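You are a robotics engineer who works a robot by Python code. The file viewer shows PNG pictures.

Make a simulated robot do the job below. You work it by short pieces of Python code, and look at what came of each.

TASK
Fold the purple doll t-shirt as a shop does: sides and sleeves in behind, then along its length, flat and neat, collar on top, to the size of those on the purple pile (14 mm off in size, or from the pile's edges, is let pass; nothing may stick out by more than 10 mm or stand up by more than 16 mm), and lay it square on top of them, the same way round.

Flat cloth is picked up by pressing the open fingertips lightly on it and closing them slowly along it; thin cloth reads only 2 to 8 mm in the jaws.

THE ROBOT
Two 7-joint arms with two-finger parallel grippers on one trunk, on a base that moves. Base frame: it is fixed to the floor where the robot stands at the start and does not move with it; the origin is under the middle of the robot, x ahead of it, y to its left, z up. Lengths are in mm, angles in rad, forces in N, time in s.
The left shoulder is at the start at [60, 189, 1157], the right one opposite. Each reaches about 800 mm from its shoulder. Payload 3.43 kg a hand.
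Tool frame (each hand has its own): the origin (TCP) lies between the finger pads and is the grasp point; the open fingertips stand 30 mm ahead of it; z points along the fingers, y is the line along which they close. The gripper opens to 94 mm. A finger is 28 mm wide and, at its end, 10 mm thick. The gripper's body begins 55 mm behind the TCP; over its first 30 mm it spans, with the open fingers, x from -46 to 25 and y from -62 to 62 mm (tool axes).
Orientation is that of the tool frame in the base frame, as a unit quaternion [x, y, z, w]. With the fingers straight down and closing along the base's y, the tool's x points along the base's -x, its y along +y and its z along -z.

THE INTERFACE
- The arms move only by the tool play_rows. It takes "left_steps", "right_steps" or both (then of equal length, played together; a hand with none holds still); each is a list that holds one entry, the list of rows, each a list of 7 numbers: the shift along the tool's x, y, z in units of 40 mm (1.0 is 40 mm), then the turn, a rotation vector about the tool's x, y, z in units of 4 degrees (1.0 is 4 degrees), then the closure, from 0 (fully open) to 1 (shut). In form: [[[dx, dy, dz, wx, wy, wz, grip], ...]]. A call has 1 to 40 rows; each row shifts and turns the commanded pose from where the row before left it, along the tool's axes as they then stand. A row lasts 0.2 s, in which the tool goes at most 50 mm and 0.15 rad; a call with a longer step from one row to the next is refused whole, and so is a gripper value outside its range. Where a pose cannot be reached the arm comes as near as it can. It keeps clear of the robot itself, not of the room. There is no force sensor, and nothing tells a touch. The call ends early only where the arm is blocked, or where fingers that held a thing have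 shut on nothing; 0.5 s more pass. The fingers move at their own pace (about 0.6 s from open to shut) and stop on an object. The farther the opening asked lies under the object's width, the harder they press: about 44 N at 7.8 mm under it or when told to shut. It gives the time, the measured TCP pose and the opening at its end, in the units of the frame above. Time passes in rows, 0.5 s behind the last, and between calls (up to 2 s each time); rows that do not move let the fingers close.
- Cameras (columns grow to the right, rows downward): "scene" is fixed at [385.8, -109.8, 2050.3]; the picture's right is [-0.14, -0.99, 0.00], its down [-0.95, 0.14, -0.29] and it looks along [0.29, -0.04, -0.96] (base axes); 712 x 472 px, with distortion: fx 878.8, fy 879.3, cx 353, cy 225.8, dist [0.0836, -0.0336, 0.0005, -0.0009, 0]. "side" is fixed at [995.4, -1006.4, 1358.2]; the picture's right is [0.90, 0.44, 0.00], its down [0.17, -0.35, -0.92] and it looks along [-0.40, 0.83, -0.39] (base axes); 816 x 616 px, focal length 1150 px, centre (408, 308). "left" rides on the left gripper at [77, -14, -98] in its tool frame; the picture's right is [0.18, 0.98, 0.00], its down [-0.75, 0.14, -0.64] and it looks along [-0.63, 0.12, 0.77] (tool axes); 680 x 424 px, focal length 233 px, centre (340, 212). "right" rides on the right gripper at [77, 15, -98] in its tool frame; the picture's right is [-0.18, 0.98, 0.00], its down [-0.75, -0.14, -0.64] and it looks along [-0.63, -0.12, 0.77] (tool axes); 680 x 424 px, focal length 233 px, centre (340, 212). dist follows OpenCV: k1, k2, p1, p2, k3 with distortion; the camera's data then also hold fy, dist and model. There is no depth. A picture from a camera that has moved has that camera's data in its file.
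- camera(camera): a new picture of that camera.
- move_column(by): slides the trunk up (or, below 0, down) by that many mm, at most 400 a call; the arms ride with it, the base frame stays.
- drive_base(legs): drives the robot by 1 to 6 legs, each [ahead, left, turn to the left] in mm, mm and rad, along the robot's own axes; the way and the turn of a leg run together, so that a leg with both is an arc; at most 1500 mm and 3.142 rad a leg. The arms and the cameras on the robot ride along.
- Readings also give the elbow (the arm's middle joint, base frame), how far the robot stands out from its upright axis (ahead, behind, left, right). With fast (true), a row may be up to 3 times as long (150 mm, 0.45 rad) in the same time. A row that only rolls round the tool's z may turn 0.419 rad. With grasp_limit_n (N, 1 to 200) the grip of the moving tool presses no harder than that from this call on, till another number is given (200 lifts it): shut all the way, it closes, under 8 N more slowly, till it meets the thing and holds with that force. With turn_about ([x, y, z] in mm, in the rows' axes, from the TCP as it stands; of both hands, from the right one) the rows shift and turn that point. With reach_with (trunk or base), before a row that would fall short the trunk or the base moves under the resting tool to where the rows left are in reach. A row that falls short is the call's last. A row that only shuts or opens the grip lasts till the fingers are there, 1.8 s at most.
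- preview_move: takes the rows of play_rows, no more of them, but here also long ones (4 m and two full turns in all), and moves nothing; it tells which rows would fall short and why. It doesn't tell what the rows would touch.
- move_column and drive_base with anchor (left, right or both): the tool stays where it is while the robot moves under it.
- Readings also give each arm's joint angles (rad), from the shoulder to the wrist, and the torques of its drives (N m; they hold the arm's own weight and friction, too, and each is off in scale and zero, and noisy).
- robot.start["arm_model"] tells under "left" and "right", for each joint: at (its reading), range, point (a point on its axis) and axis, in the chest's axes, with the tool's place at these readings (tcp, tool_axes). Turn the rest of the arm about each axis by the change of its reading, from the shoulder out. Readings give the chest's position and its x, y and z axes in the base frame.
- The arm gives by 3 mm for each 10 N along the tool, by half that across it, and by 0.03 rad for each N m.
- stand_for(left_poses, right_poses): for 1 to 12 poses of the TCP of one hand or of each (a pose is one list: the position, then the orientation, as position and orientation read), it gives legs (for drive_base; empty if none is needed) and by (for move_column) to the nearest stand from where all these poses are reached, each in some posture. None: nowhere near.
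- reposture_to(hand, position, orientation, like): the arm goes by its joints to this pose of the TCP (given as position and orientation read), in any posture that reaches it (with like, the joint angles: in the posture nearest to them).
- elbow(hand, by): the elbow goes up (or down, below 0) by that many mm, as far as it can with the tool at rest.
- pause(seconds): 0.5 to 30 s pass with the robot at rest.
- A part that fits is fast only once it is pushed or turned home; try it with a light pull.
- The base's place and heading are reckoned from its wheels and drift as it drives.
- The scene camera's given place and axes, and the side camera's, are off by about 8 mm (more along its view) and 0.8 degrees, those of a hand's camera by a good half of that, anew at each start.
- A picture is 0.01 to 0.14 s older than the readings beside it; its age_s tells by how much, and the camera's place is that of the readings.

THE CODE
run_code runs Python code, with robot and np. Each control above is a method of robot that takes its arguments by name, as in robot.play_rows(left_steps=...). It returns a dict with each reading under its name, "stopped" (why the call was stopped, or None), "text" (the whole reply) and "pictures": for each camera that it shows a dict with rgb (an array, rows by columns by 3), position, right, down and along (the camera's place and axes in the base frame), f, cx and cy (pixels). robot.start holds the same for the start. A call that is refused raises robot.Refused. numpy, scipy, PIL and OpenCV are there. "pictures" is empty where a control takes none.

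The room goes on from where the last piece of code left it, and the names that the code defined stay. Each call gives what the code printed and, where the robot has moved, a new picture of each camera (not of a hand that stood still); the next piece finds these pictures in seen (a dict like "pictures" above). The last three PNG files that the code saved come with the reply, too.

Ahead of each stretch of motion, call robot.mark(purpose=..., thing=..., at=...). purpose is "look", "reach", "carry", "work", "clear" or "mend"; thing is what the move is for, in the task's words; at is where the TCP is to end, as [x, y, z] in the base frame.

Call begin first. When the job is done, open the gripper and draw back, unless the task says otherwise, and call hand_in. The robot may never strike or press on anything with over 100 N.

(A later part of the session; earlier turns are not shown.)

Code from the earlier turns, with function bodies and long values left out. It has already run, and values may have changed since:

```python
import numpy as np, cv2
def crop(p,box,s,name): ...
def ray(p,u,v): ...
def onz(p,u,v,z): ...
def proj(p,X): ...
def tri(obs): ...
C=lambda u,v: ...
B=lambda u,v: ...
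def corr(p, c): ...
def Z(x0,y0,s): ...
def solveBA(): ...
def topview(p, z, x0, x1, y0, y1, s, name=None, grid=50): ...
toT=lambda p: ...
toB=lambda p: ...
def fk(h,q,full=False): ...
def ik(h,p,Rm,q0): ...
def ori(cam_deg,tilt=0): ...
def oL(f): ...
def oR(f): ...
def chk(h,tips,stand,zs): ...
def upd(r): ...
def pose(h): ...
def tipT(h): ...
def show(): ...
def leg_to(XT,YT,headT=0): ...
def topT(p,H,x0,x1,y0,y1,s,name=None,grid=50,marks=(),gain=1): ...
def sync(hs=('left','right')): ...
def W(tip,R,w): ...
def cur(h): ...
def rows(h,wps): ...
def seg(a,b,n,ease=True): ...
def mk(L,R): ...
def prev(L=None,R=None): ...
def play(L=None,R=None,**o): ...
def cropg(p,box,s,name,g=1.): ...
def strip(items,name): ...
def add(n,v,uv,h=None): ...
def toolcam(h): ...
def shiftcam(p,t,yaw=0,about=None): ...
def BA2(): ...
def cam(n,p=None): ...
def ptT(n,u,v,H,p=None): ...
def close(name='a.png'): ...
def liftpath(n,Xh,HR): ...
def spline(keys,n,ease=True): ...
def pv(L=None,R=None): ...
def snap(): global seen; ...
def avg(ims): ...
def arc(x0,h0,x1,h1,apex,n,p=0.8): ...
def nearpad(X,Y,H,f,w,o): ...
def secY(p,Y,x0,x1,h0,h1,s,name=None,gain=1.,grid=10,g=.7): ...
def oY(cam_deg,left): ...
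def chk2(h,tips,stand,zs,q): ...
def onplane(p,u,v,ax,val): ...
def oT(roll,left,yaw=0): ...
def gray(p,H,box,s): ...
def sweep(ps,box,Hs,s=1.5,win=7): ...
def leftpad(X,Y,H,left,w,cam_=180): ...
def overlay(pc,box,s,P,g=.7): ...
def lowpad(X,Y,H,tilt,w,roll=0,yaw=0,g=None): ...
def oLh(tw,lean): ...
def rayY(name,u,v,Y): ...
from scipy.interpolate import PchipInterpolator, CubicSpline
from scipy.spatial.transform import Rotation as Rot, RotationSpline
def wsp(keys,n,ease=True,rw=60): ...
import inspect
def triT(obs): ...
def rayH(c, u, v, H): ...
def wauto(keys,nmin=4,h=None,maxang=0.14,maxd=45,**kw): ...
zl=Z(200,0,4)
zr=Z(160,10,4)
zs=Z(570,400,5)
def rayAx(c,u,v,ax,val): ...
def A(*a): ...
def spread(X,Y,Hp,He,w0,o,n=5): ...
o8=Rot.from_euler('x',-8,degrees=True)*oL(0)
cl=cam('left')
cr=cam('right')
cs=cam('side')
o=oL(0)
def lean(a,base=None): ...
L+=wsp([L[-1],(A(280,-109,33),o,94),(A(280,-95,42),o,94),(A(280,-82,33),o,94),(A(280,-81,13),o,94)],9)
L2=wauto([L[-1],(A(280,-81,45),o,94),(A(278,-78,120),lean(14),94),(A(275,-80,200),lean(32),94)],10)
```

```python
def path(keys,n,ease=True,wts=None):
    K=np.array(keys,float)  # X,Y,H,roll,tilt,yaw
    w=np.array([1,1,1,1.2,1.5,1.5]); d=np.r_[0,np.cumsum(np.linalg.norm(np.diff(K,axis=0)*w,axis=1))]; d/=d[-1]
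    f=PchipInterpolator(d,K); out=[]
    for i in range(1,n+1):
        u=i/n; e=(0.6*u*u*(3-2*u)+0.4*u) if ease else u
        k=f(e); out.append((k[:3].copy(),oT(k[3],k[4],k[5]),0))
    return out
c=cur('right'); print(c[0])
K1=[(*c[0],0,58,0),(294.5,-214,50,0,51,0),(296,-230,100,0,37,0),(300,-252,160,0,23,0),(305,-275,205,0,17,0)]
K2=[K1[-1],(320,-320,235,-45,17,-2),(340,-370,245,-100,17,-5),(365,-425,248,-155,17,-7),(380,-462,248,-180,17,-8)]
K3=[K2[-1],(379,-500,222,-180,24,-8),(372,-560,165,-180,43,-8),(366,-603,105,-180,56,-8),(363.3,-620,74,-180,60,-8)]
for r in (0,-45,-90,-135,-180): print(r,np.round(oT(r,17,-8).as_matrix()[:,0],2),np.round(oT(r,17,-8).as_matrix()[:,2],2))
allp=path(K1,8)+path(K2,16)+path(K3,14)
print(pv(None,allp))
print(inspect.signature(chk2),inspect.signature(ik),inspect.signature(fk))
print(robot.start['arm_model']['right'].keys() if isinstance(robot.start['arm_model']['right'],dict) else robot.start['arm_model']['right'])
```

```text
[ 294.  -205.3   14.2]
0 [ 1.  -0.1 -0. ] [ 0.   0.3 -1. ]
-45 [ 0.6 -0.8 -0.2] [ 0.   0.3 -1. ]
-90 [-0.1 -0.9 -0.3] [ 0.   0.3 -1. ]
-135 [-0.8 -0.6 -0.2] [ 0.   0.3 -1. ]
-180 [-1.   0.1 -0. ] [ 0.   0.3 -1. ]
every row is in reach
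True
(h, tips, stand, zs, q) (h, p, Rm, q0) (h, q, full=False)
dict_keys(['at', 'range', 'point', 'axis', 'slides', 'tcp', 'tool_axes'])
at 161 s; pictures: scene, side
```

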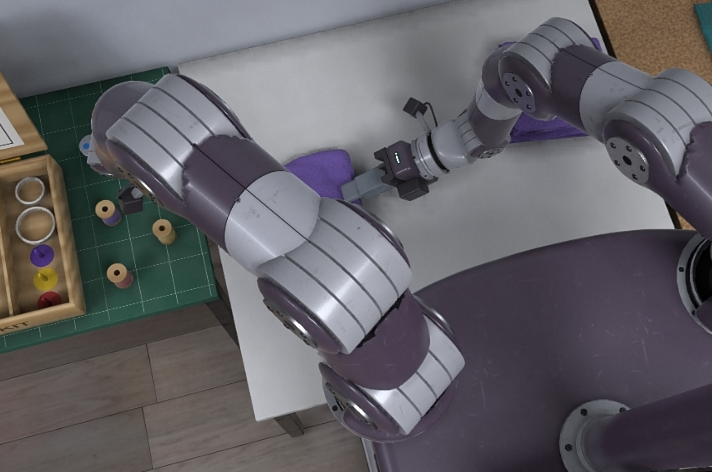

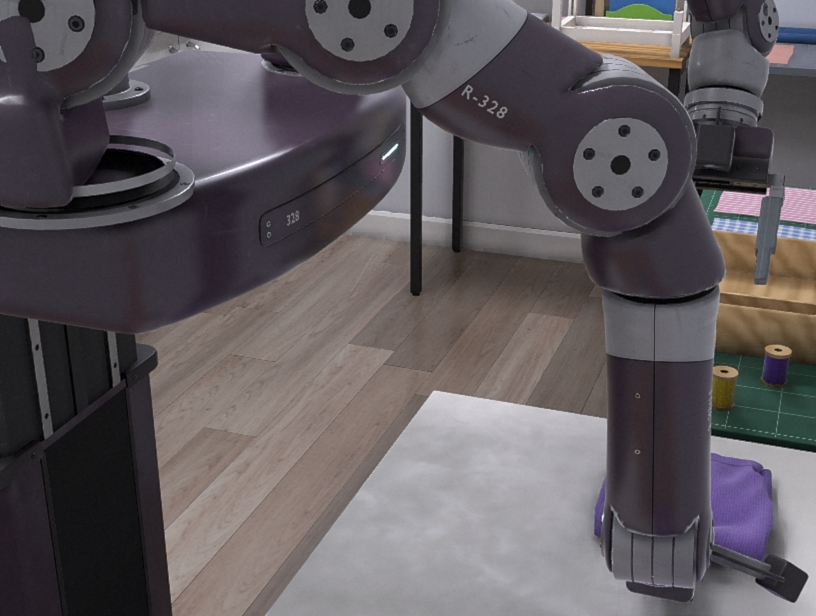

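```python
Rr=path(K1[:3],10)
robot.mark(purpose='carry',thing='purple doll t-shirt',at=[float(x) for x in W(*Rr[-1])[0]])
play(None,Rr)
snap();show()
cropg(seen['right'],(160,10,480,290),4,'a.png',0.7)
cropg(seen['left'],(240,10,460,200),6,'b.png',0.55)
cropg(seen['side'],(570,340,816,590),4,'c.png',0.7)
```

```text
right meas-cmd [-1.9  1.2  2. ] ang [ 0.  -0.  -0.1]
left tip [272.9 -78.6 202.5] z [0.002, -0.529, -0.849] x [-0.003, 0.849, -0.529] open 94.1 q [0.599, 0.414, 0.97, 1.328, 0.613, 0.862, -2.676] tq [0.23, -10.59, -7.56, -2.19, 0.23, 0.51, -0.06]
right tip [ 294.2 -228.8  102. ] z [0.001, 0.602, -0.798] x [1.0, -0.002, 0.0] open 5.6 q [-0.482, 1.084, 0.36, 1.583, -1.232, -0.6, -1.391] tq [-0.82, -13.73, -7.79, -1.53, 0.03, -0.83, 0.04]
base [458.9, -361.3, 0.113] chest [462.1, -358.2, 1271.6] t 163.3
at 164 s; pictures: scene, right, side, a.png, b.png, c.png
```

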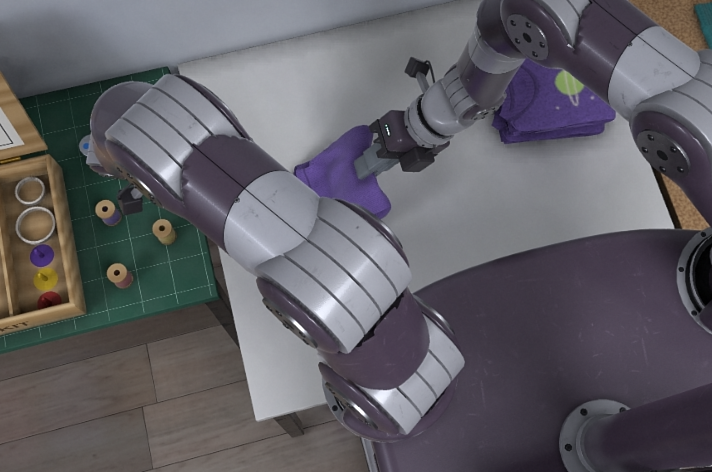

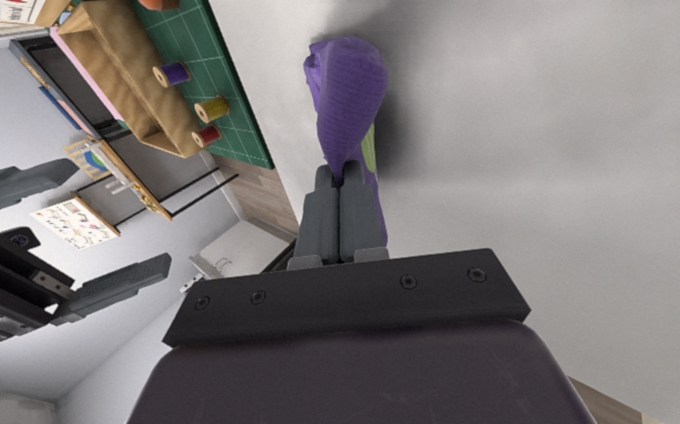

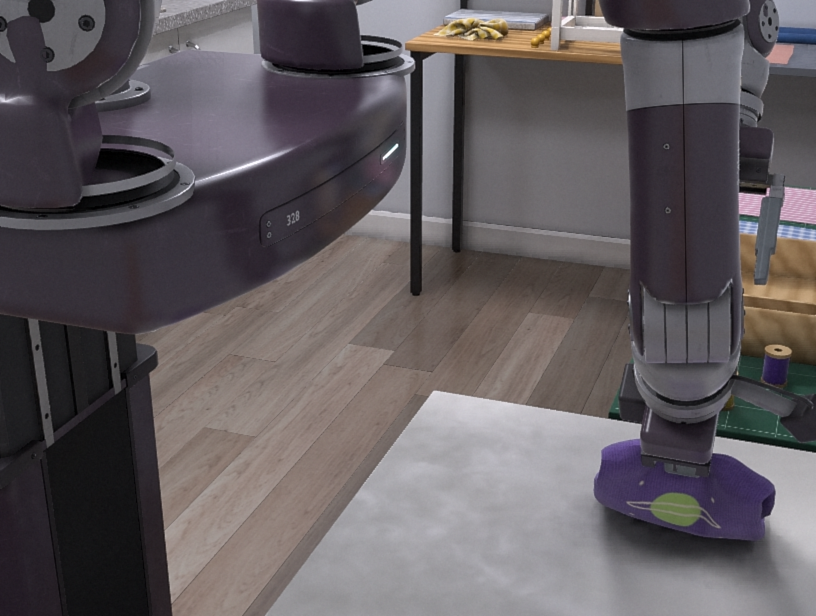

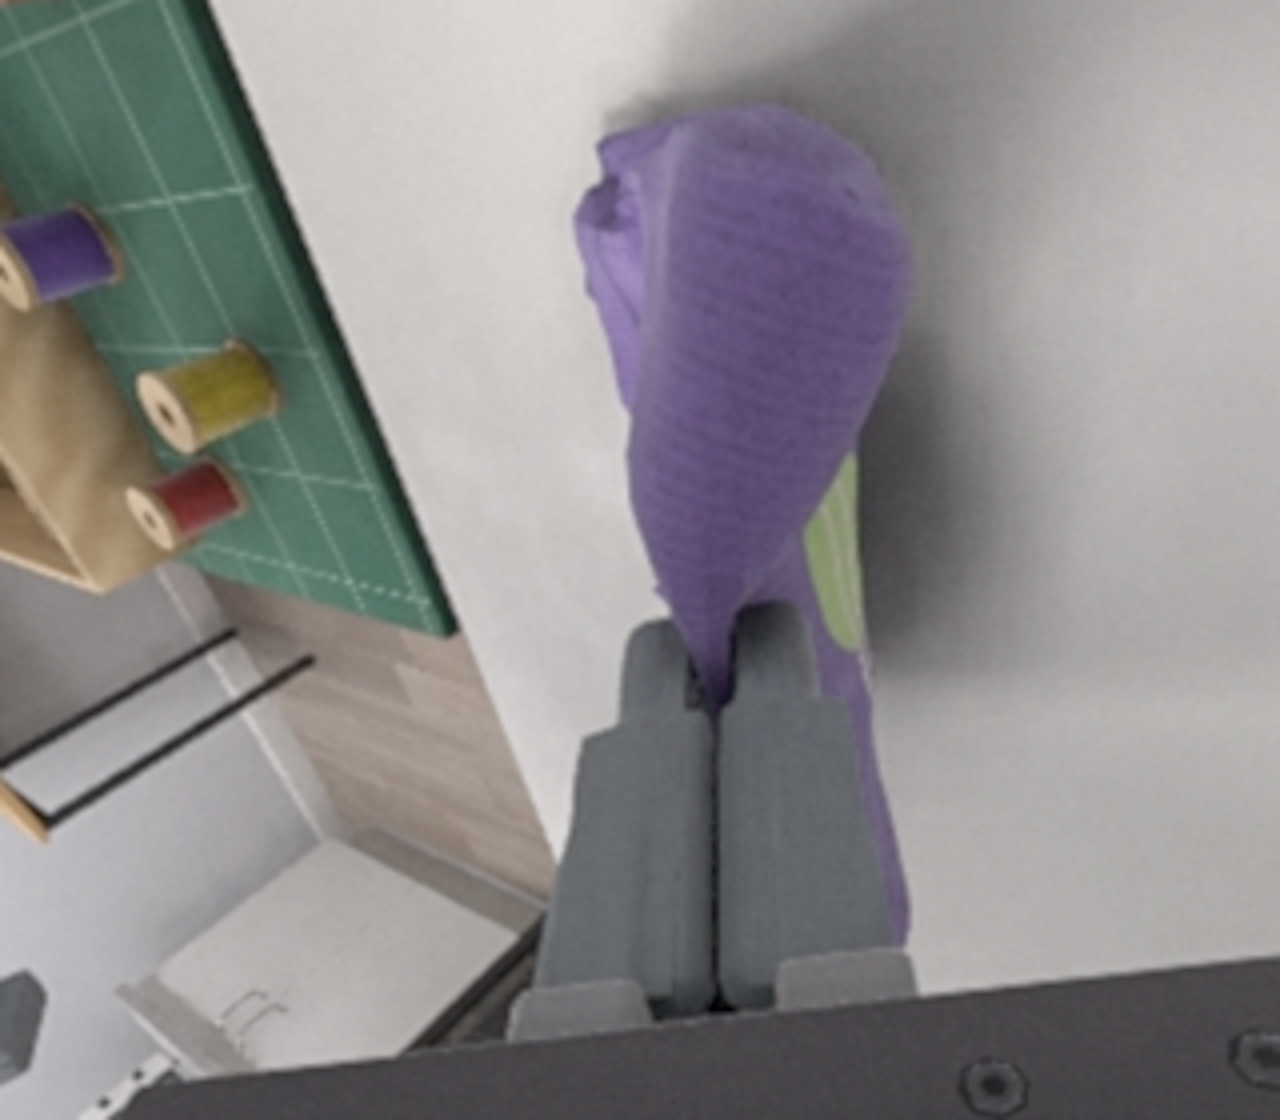

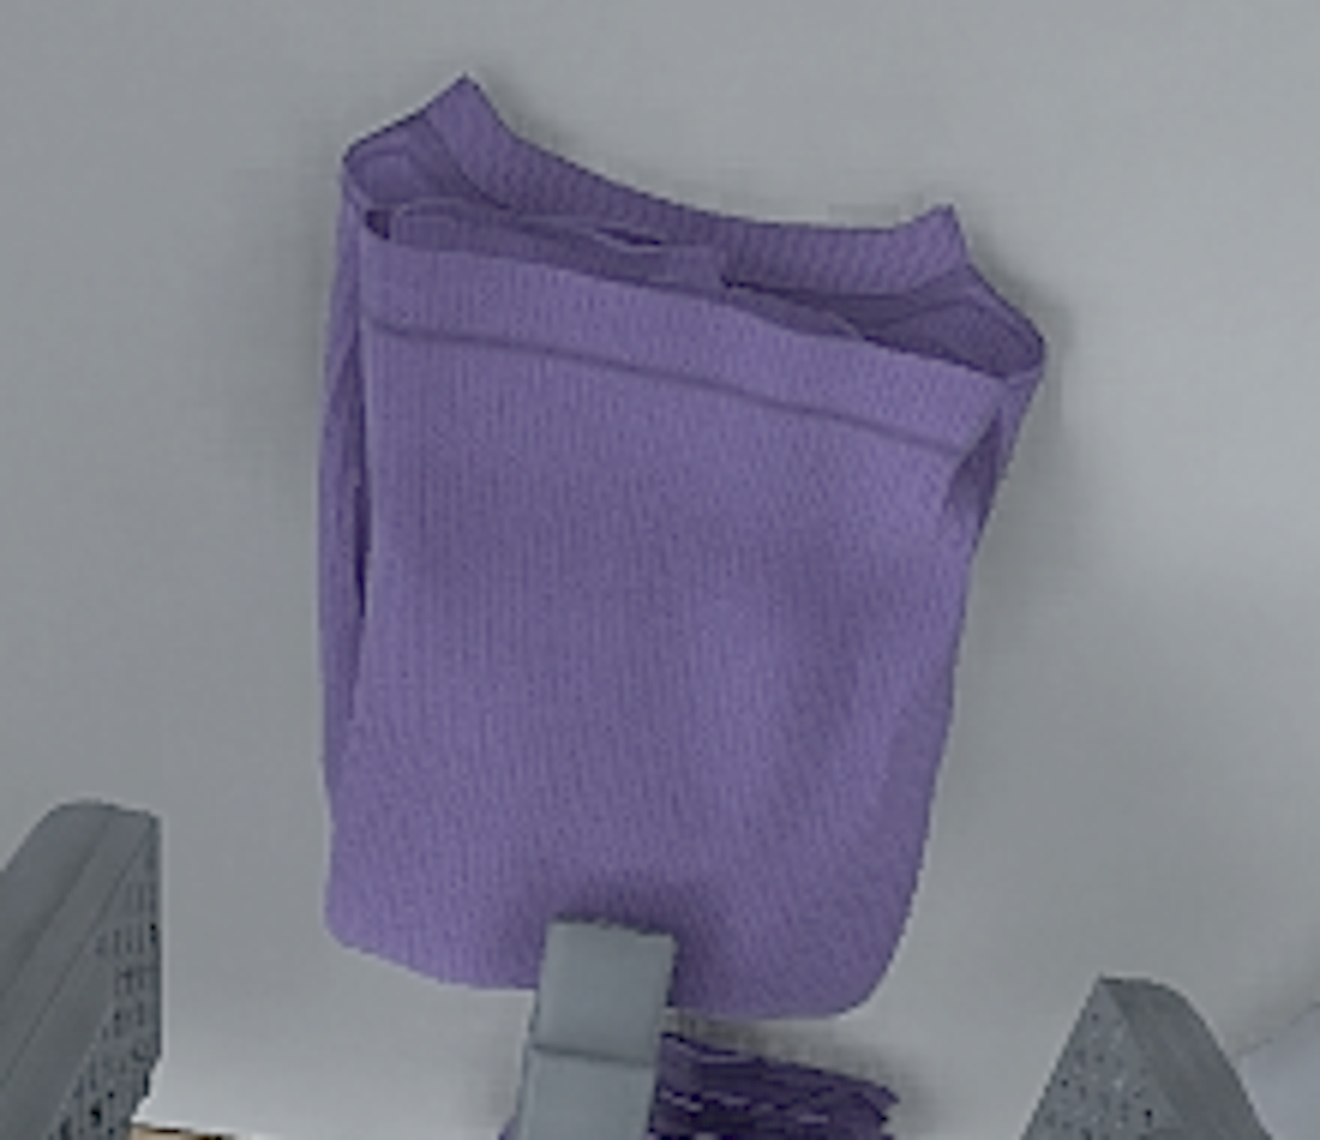

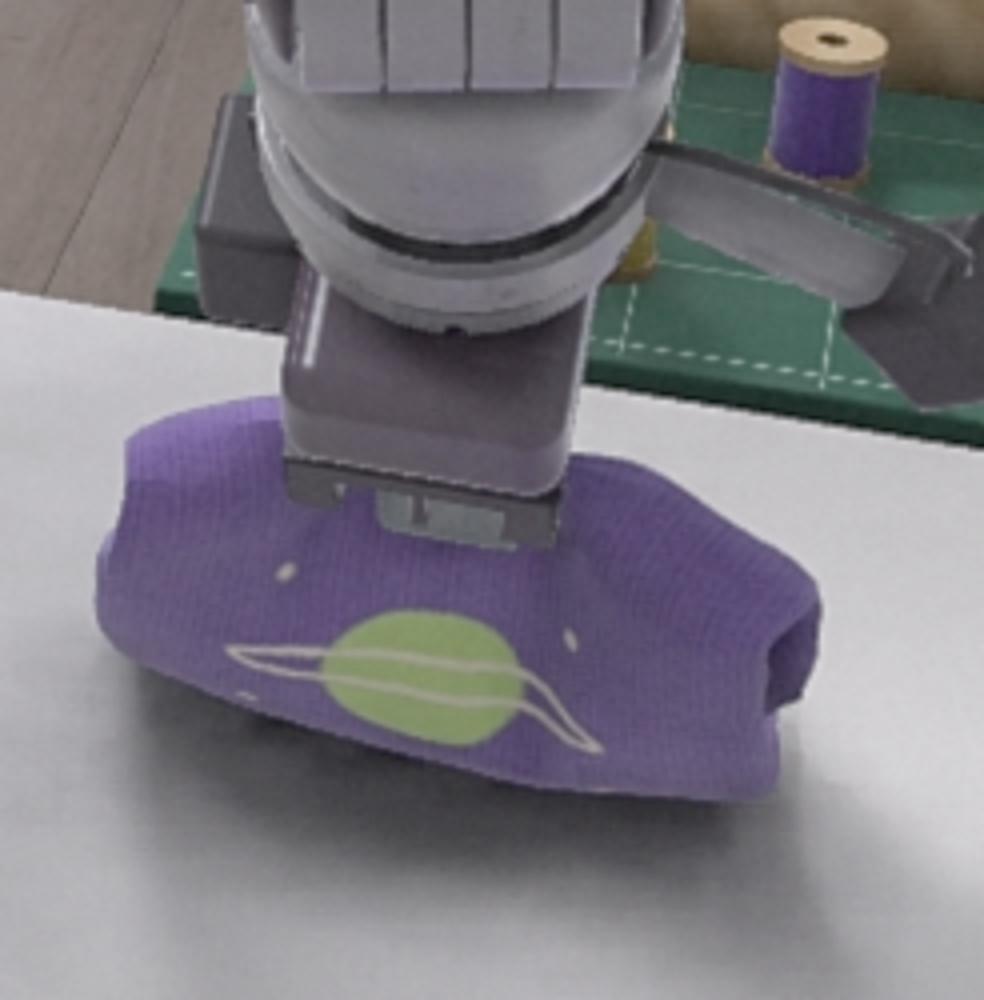

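```python
Rr=path(K1[2:],9)
robot.mark(purpose='carry',thing='purple doll t-shirt',at=[float(x) for x in W(*Rr[-1])[0]])
play(None,Rr)
snap();show()
cropg(seen['right'],(200,0,520,280),4,'a.png',0.7)
cropg(seen['left'],(240,60,440,260),6,'b.png',0.55)
cropg(seen['side'],(570,280,816,600),4,'c.png',0.7)
```

```text
right meas-cmd [-1.3  0.7  1.5] ang [-0.1  0.1 -0. ]
left tip [273.  -78.7 202.5] z [0.002, -0.529, -0.849] x [-0.003, 0.849, -0.529] open 94.1 q [0.599, 0.415, 0.97, 1.328, 0.613, 0.862, -2.676] tq [0.01, -10.34, -7.49, -2.46, 0.27, 0.5, -0.04]
right tip [ 303.6 -274.4  206.5] z [-0.002, 0.291, -0.957] x [1.0, -0.0, -0.002] open 5.6 q [-0.532, 0.888, -0.045, 1.948, -2.217, -0.319, -0.346] tq [-1.16, -13.95, -8.27, -2.58, -0.05, -0.19, 0.07]
base [458.9, -361.3, 0.113] chest [462.1, -358.3, 1271.6] t 165.9
at 166 s; pictures: scene, right, side, a.png, b.png, c.png
```

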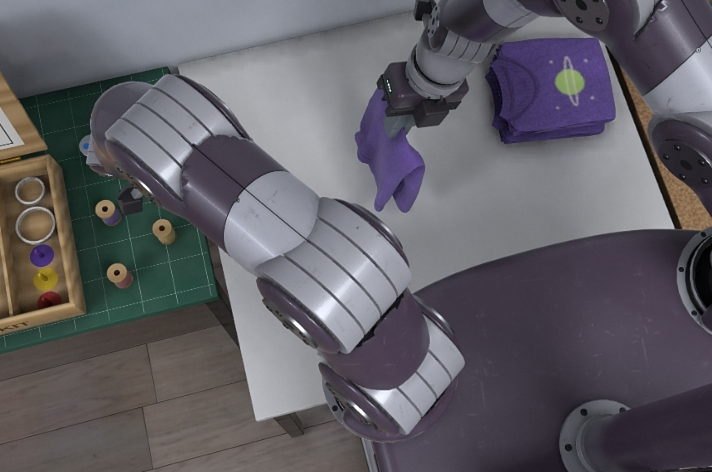

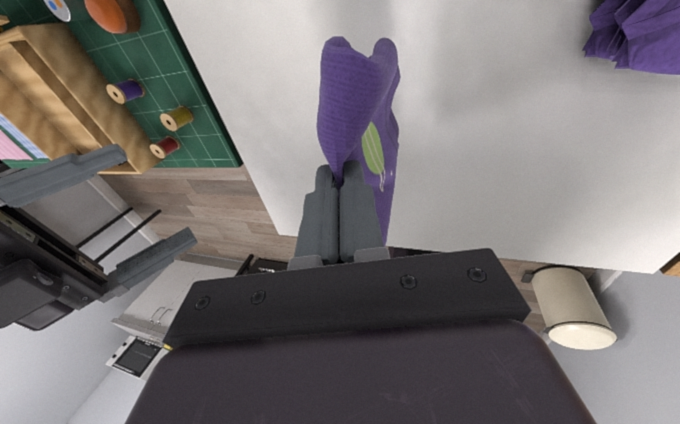

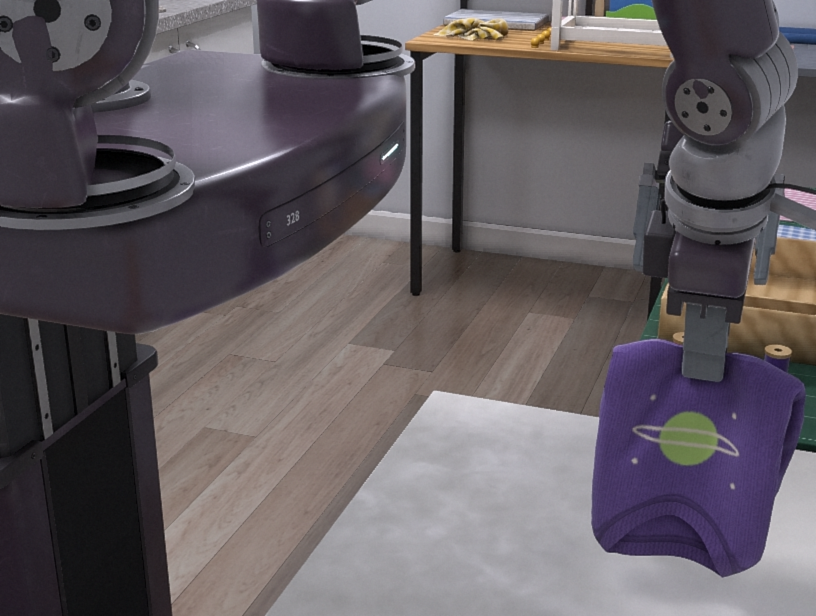

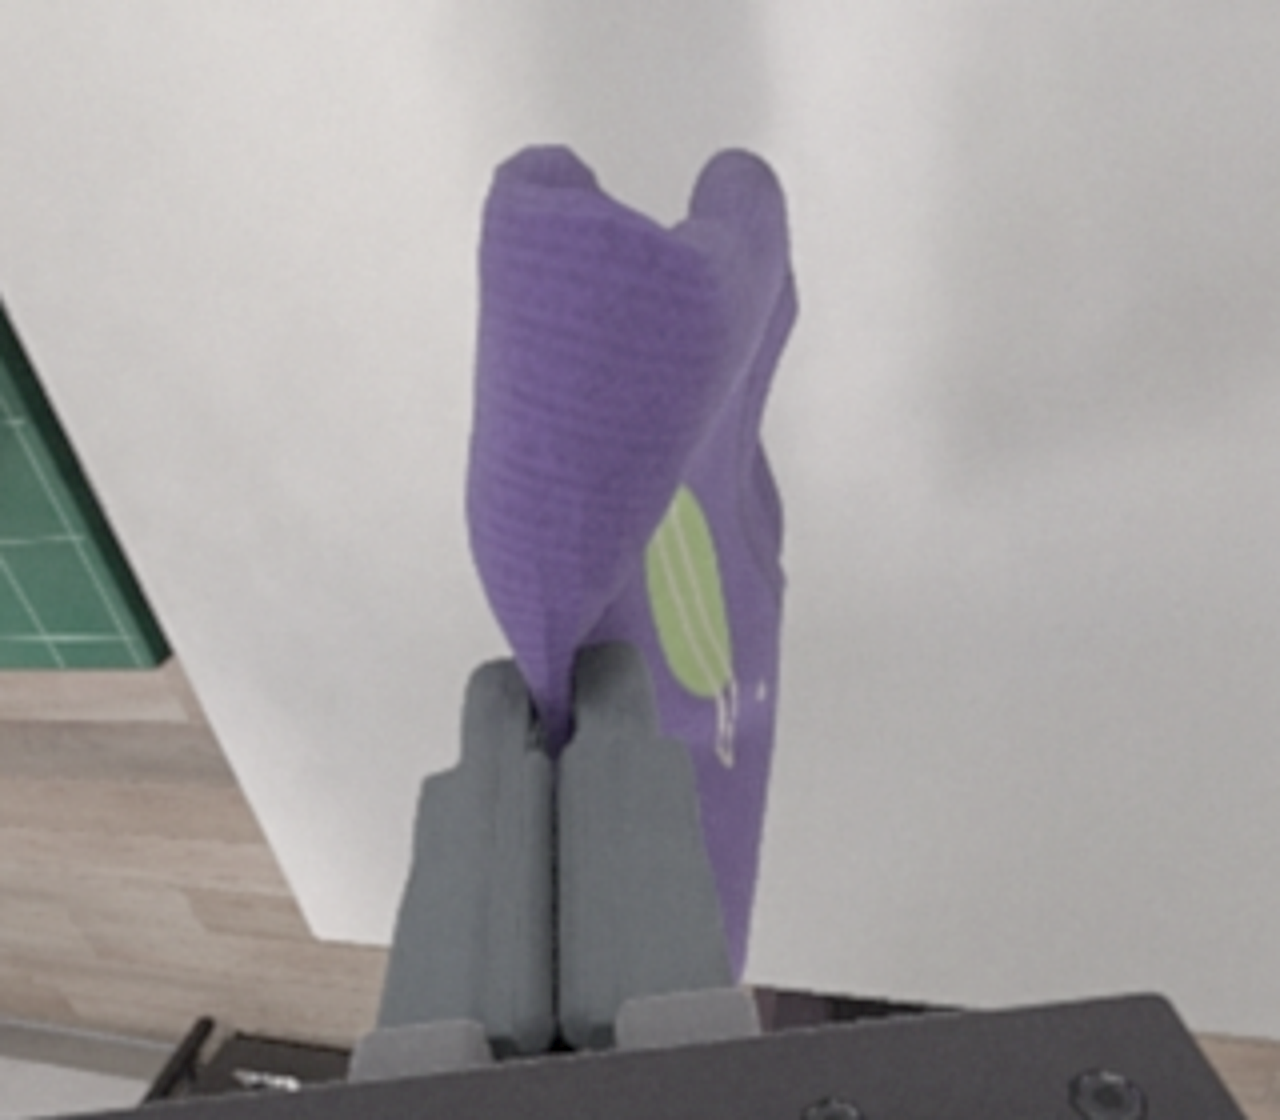

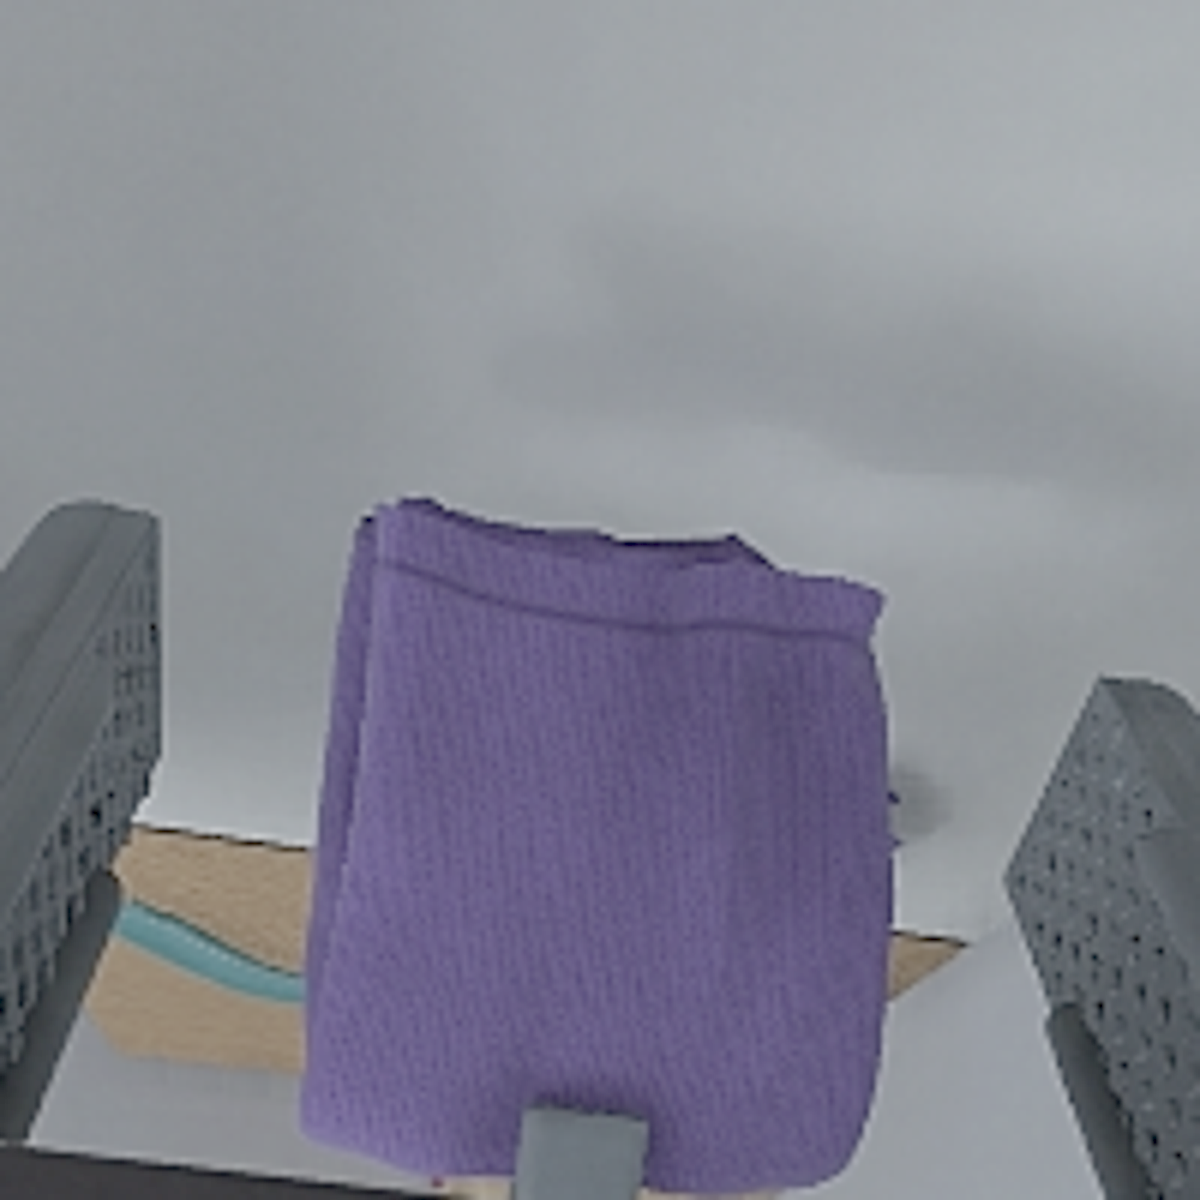

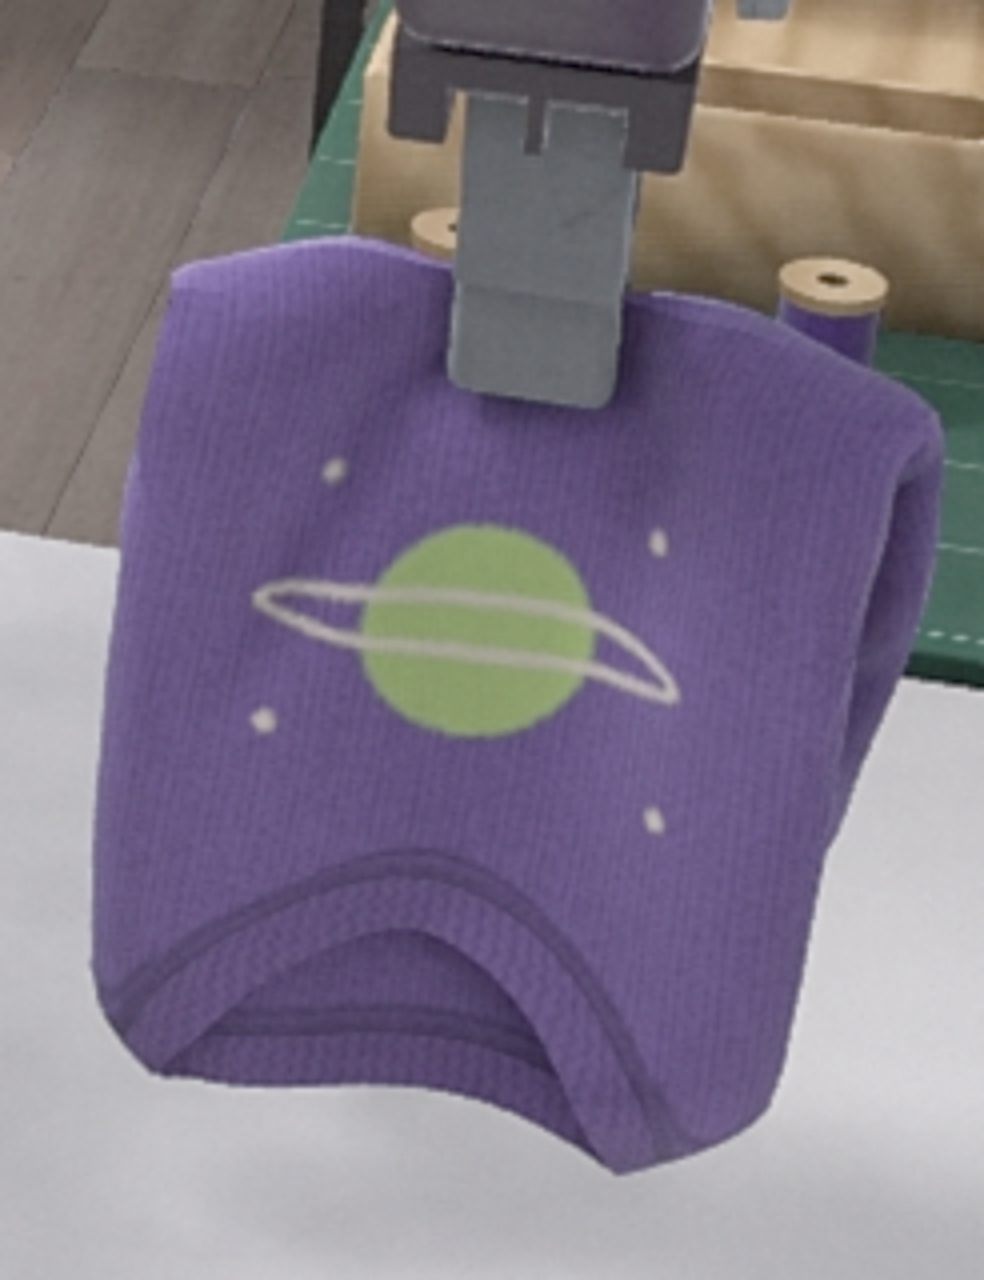

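```python
P5={k:dict(v) for k,v in seen.items()}
cs=cam('side');cl=cam('left');cr=cam('right');sc=cam('scene')
topT(sc,56,270,490,-680,-420,5,'a.png',grid=20,gain=1.3)
zs=Z(570,280,4); zl=Z(240,60,6); zr=Z(200,0,4)
print('tipN',triT([(cs,*zs(160,1075)),(cl,*zl(428,498))]))
print('tipF',triT([(cs,*zs(618,1172)),(cl,*zl(735,536))]))
print('planet',triT([(cs,*zs(476,630)),(cr,*zr(690,590))]))
print('foldN',triT([(cs,*zs(172,278)),(cl,*zl(303,1133))]))
cropg(seen['scene'],(470,20,640,160),7,'b.png',0.7)
cropg(seen['right'],(560,0,680,90),8,'c.png',0.7)
```

```text
tipN (array([ 243.4, -285.3,   41.4]), [1.9, 1.9])
tipF (array([ 331.4, -283.9,   37.7]), [3.0, 3.0])
planet (array([ 297.6, -283.3,  150.9]), [0.3, 0.3])
foldN (array([ 236.2, -290.4,  218.1]), [1.3, 1.3])
at 166 s; pictures: a.png, b.png, c.png
```

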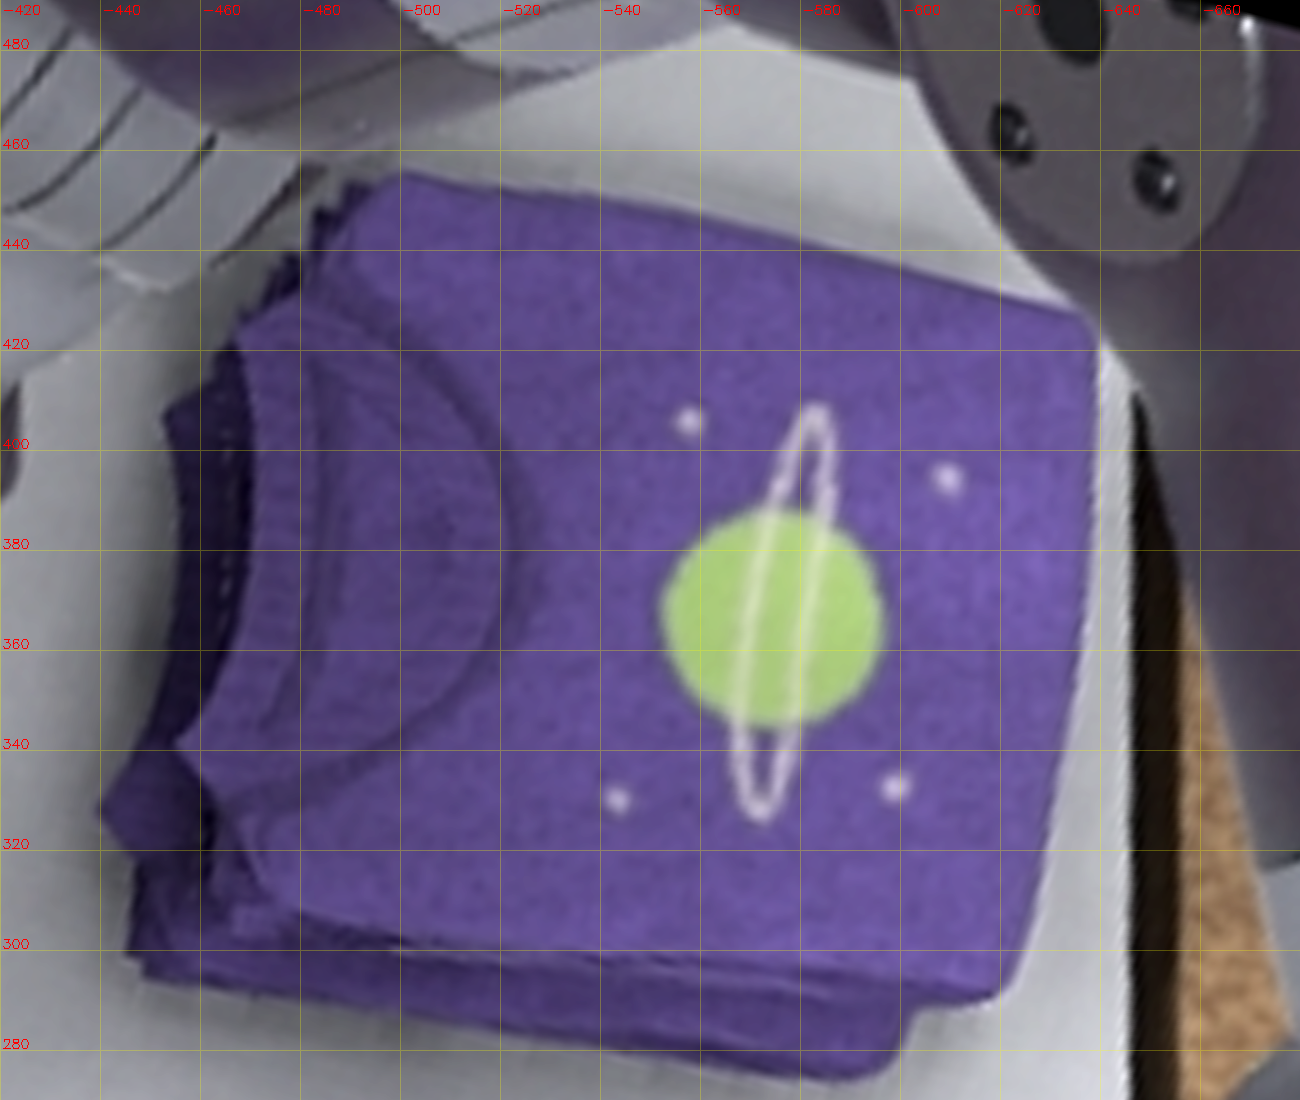

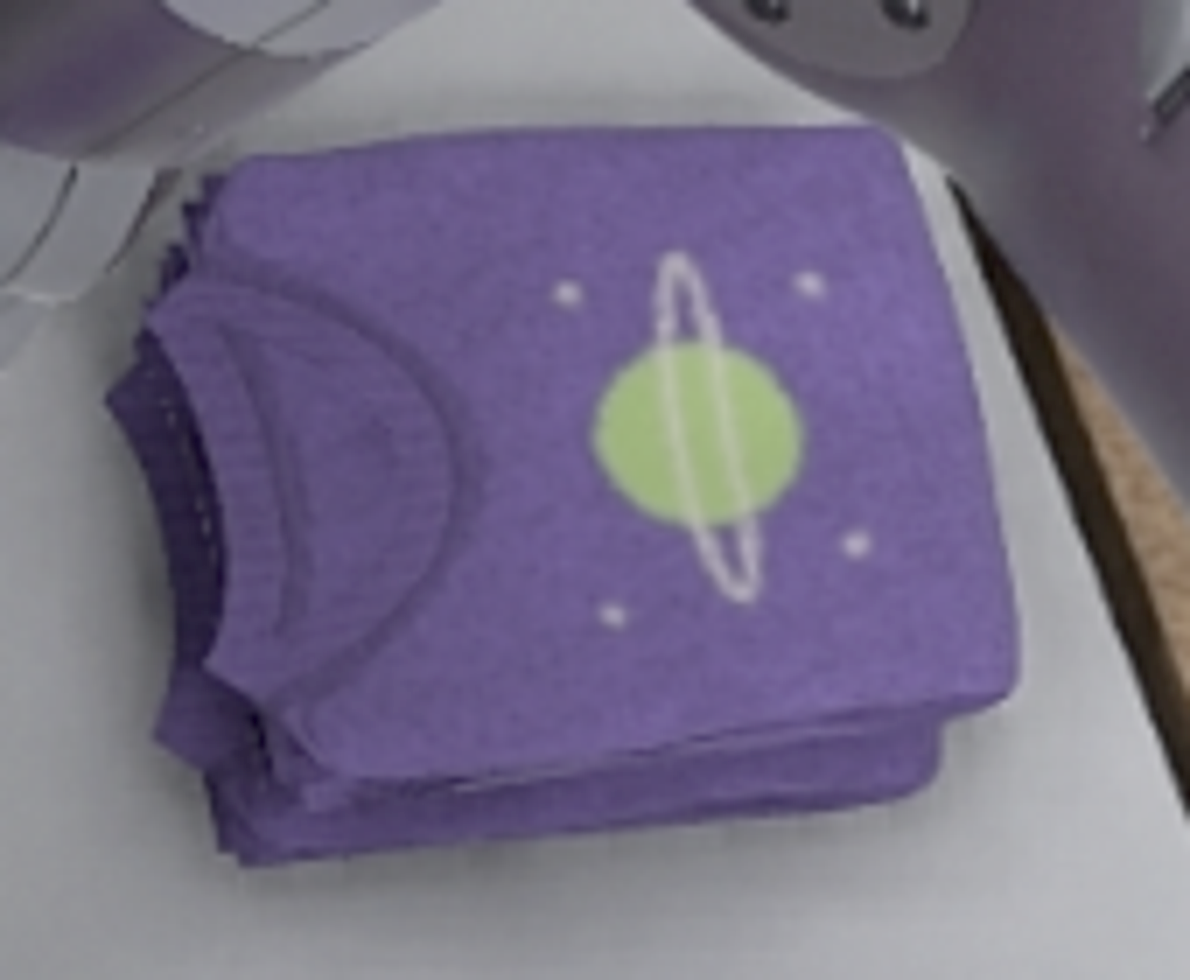

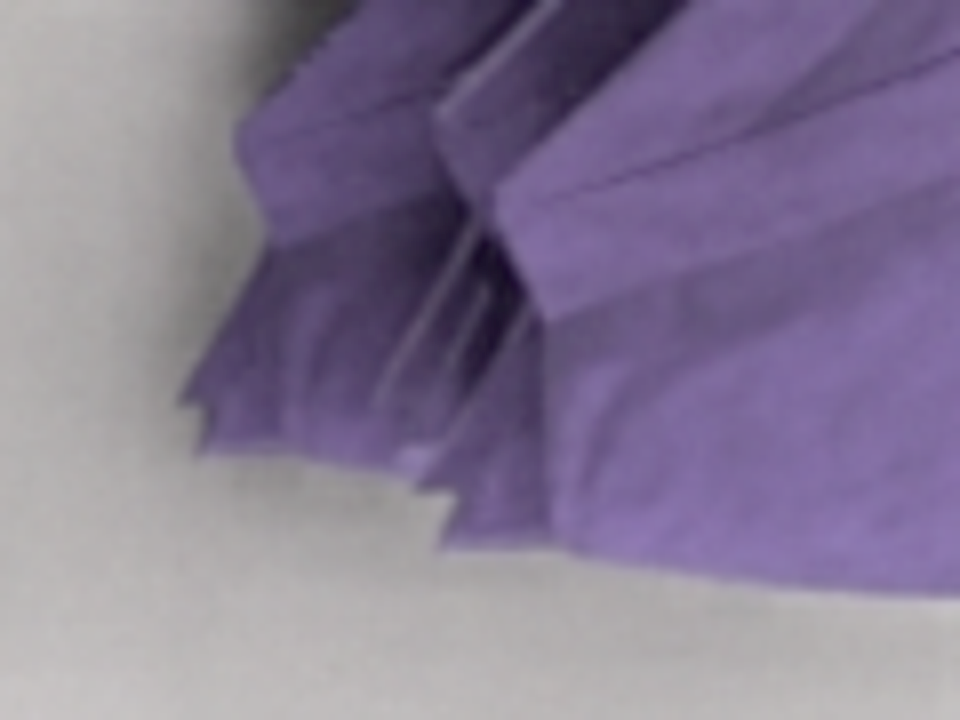

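```python
K2=[(305,-275,205,0,17,0),(322,-303,213,-45,17,-2),(341,-333,217,-92,17,-4),(360,-366,213,-140,17,-6),(378,-410,200,-180,18,-6.5)]
Rr=path(K2,31)
A_=[cur('right')]+Rr
print(max((A_[i][1].inv()*A_[i+1][1]).magnitude() for i in range(len(Rr))))
if pv(None,Rr):
    robot.mark(purpose='carry',thing='purple doll t-shirt',at=[float(x) for x in W(*Rr[-1])[0]])
    play(None,Rr)
snap();show()
cropg(seen['right'],(120,0,520,280),3,'a.png',0.7)
cropg(seen['left'],(280,130,430,260),8,'b.png',0.55)
cropg(seen['scene'],(420,0,640,180),6,'c.png',0.7)
```

```text
0.14595871324798199
every row is in reach
right meas-cmd [-1.4  0.8  1.5] ang [-0.1 -0.2  0.2]
left tip [272.8 -78.9 202.6] z [0.002, -0.529, -0.849] x [-0.003, 0.849, -0.529] open 94.1 q [0.6, 0.414, 0.97, 1.328, 0.613, 0.862, -2.676] tq [0.1, -10.53, -7.66, -2.29, 0.27, 0.52, 0.0]
right tip [ 376.7 -409.3  201.5] z [0.038, 0.306, -0.951] x [-0.994, 0.11, -0.004] open 4.9 q [-0.148, 0.967, -0.124, 1.922, -2.314, -0.415, 2.632] tq [-0.84, -13.63, -8.27, -2.81, 0.04, -0.24, 0.12]
base [458.9, -361.3, 0.113] chest [462.6, -358.8, 1271.4] t 174.5
at 175 s; pictures: scene, right, side, a.png, b.png, c.png
```

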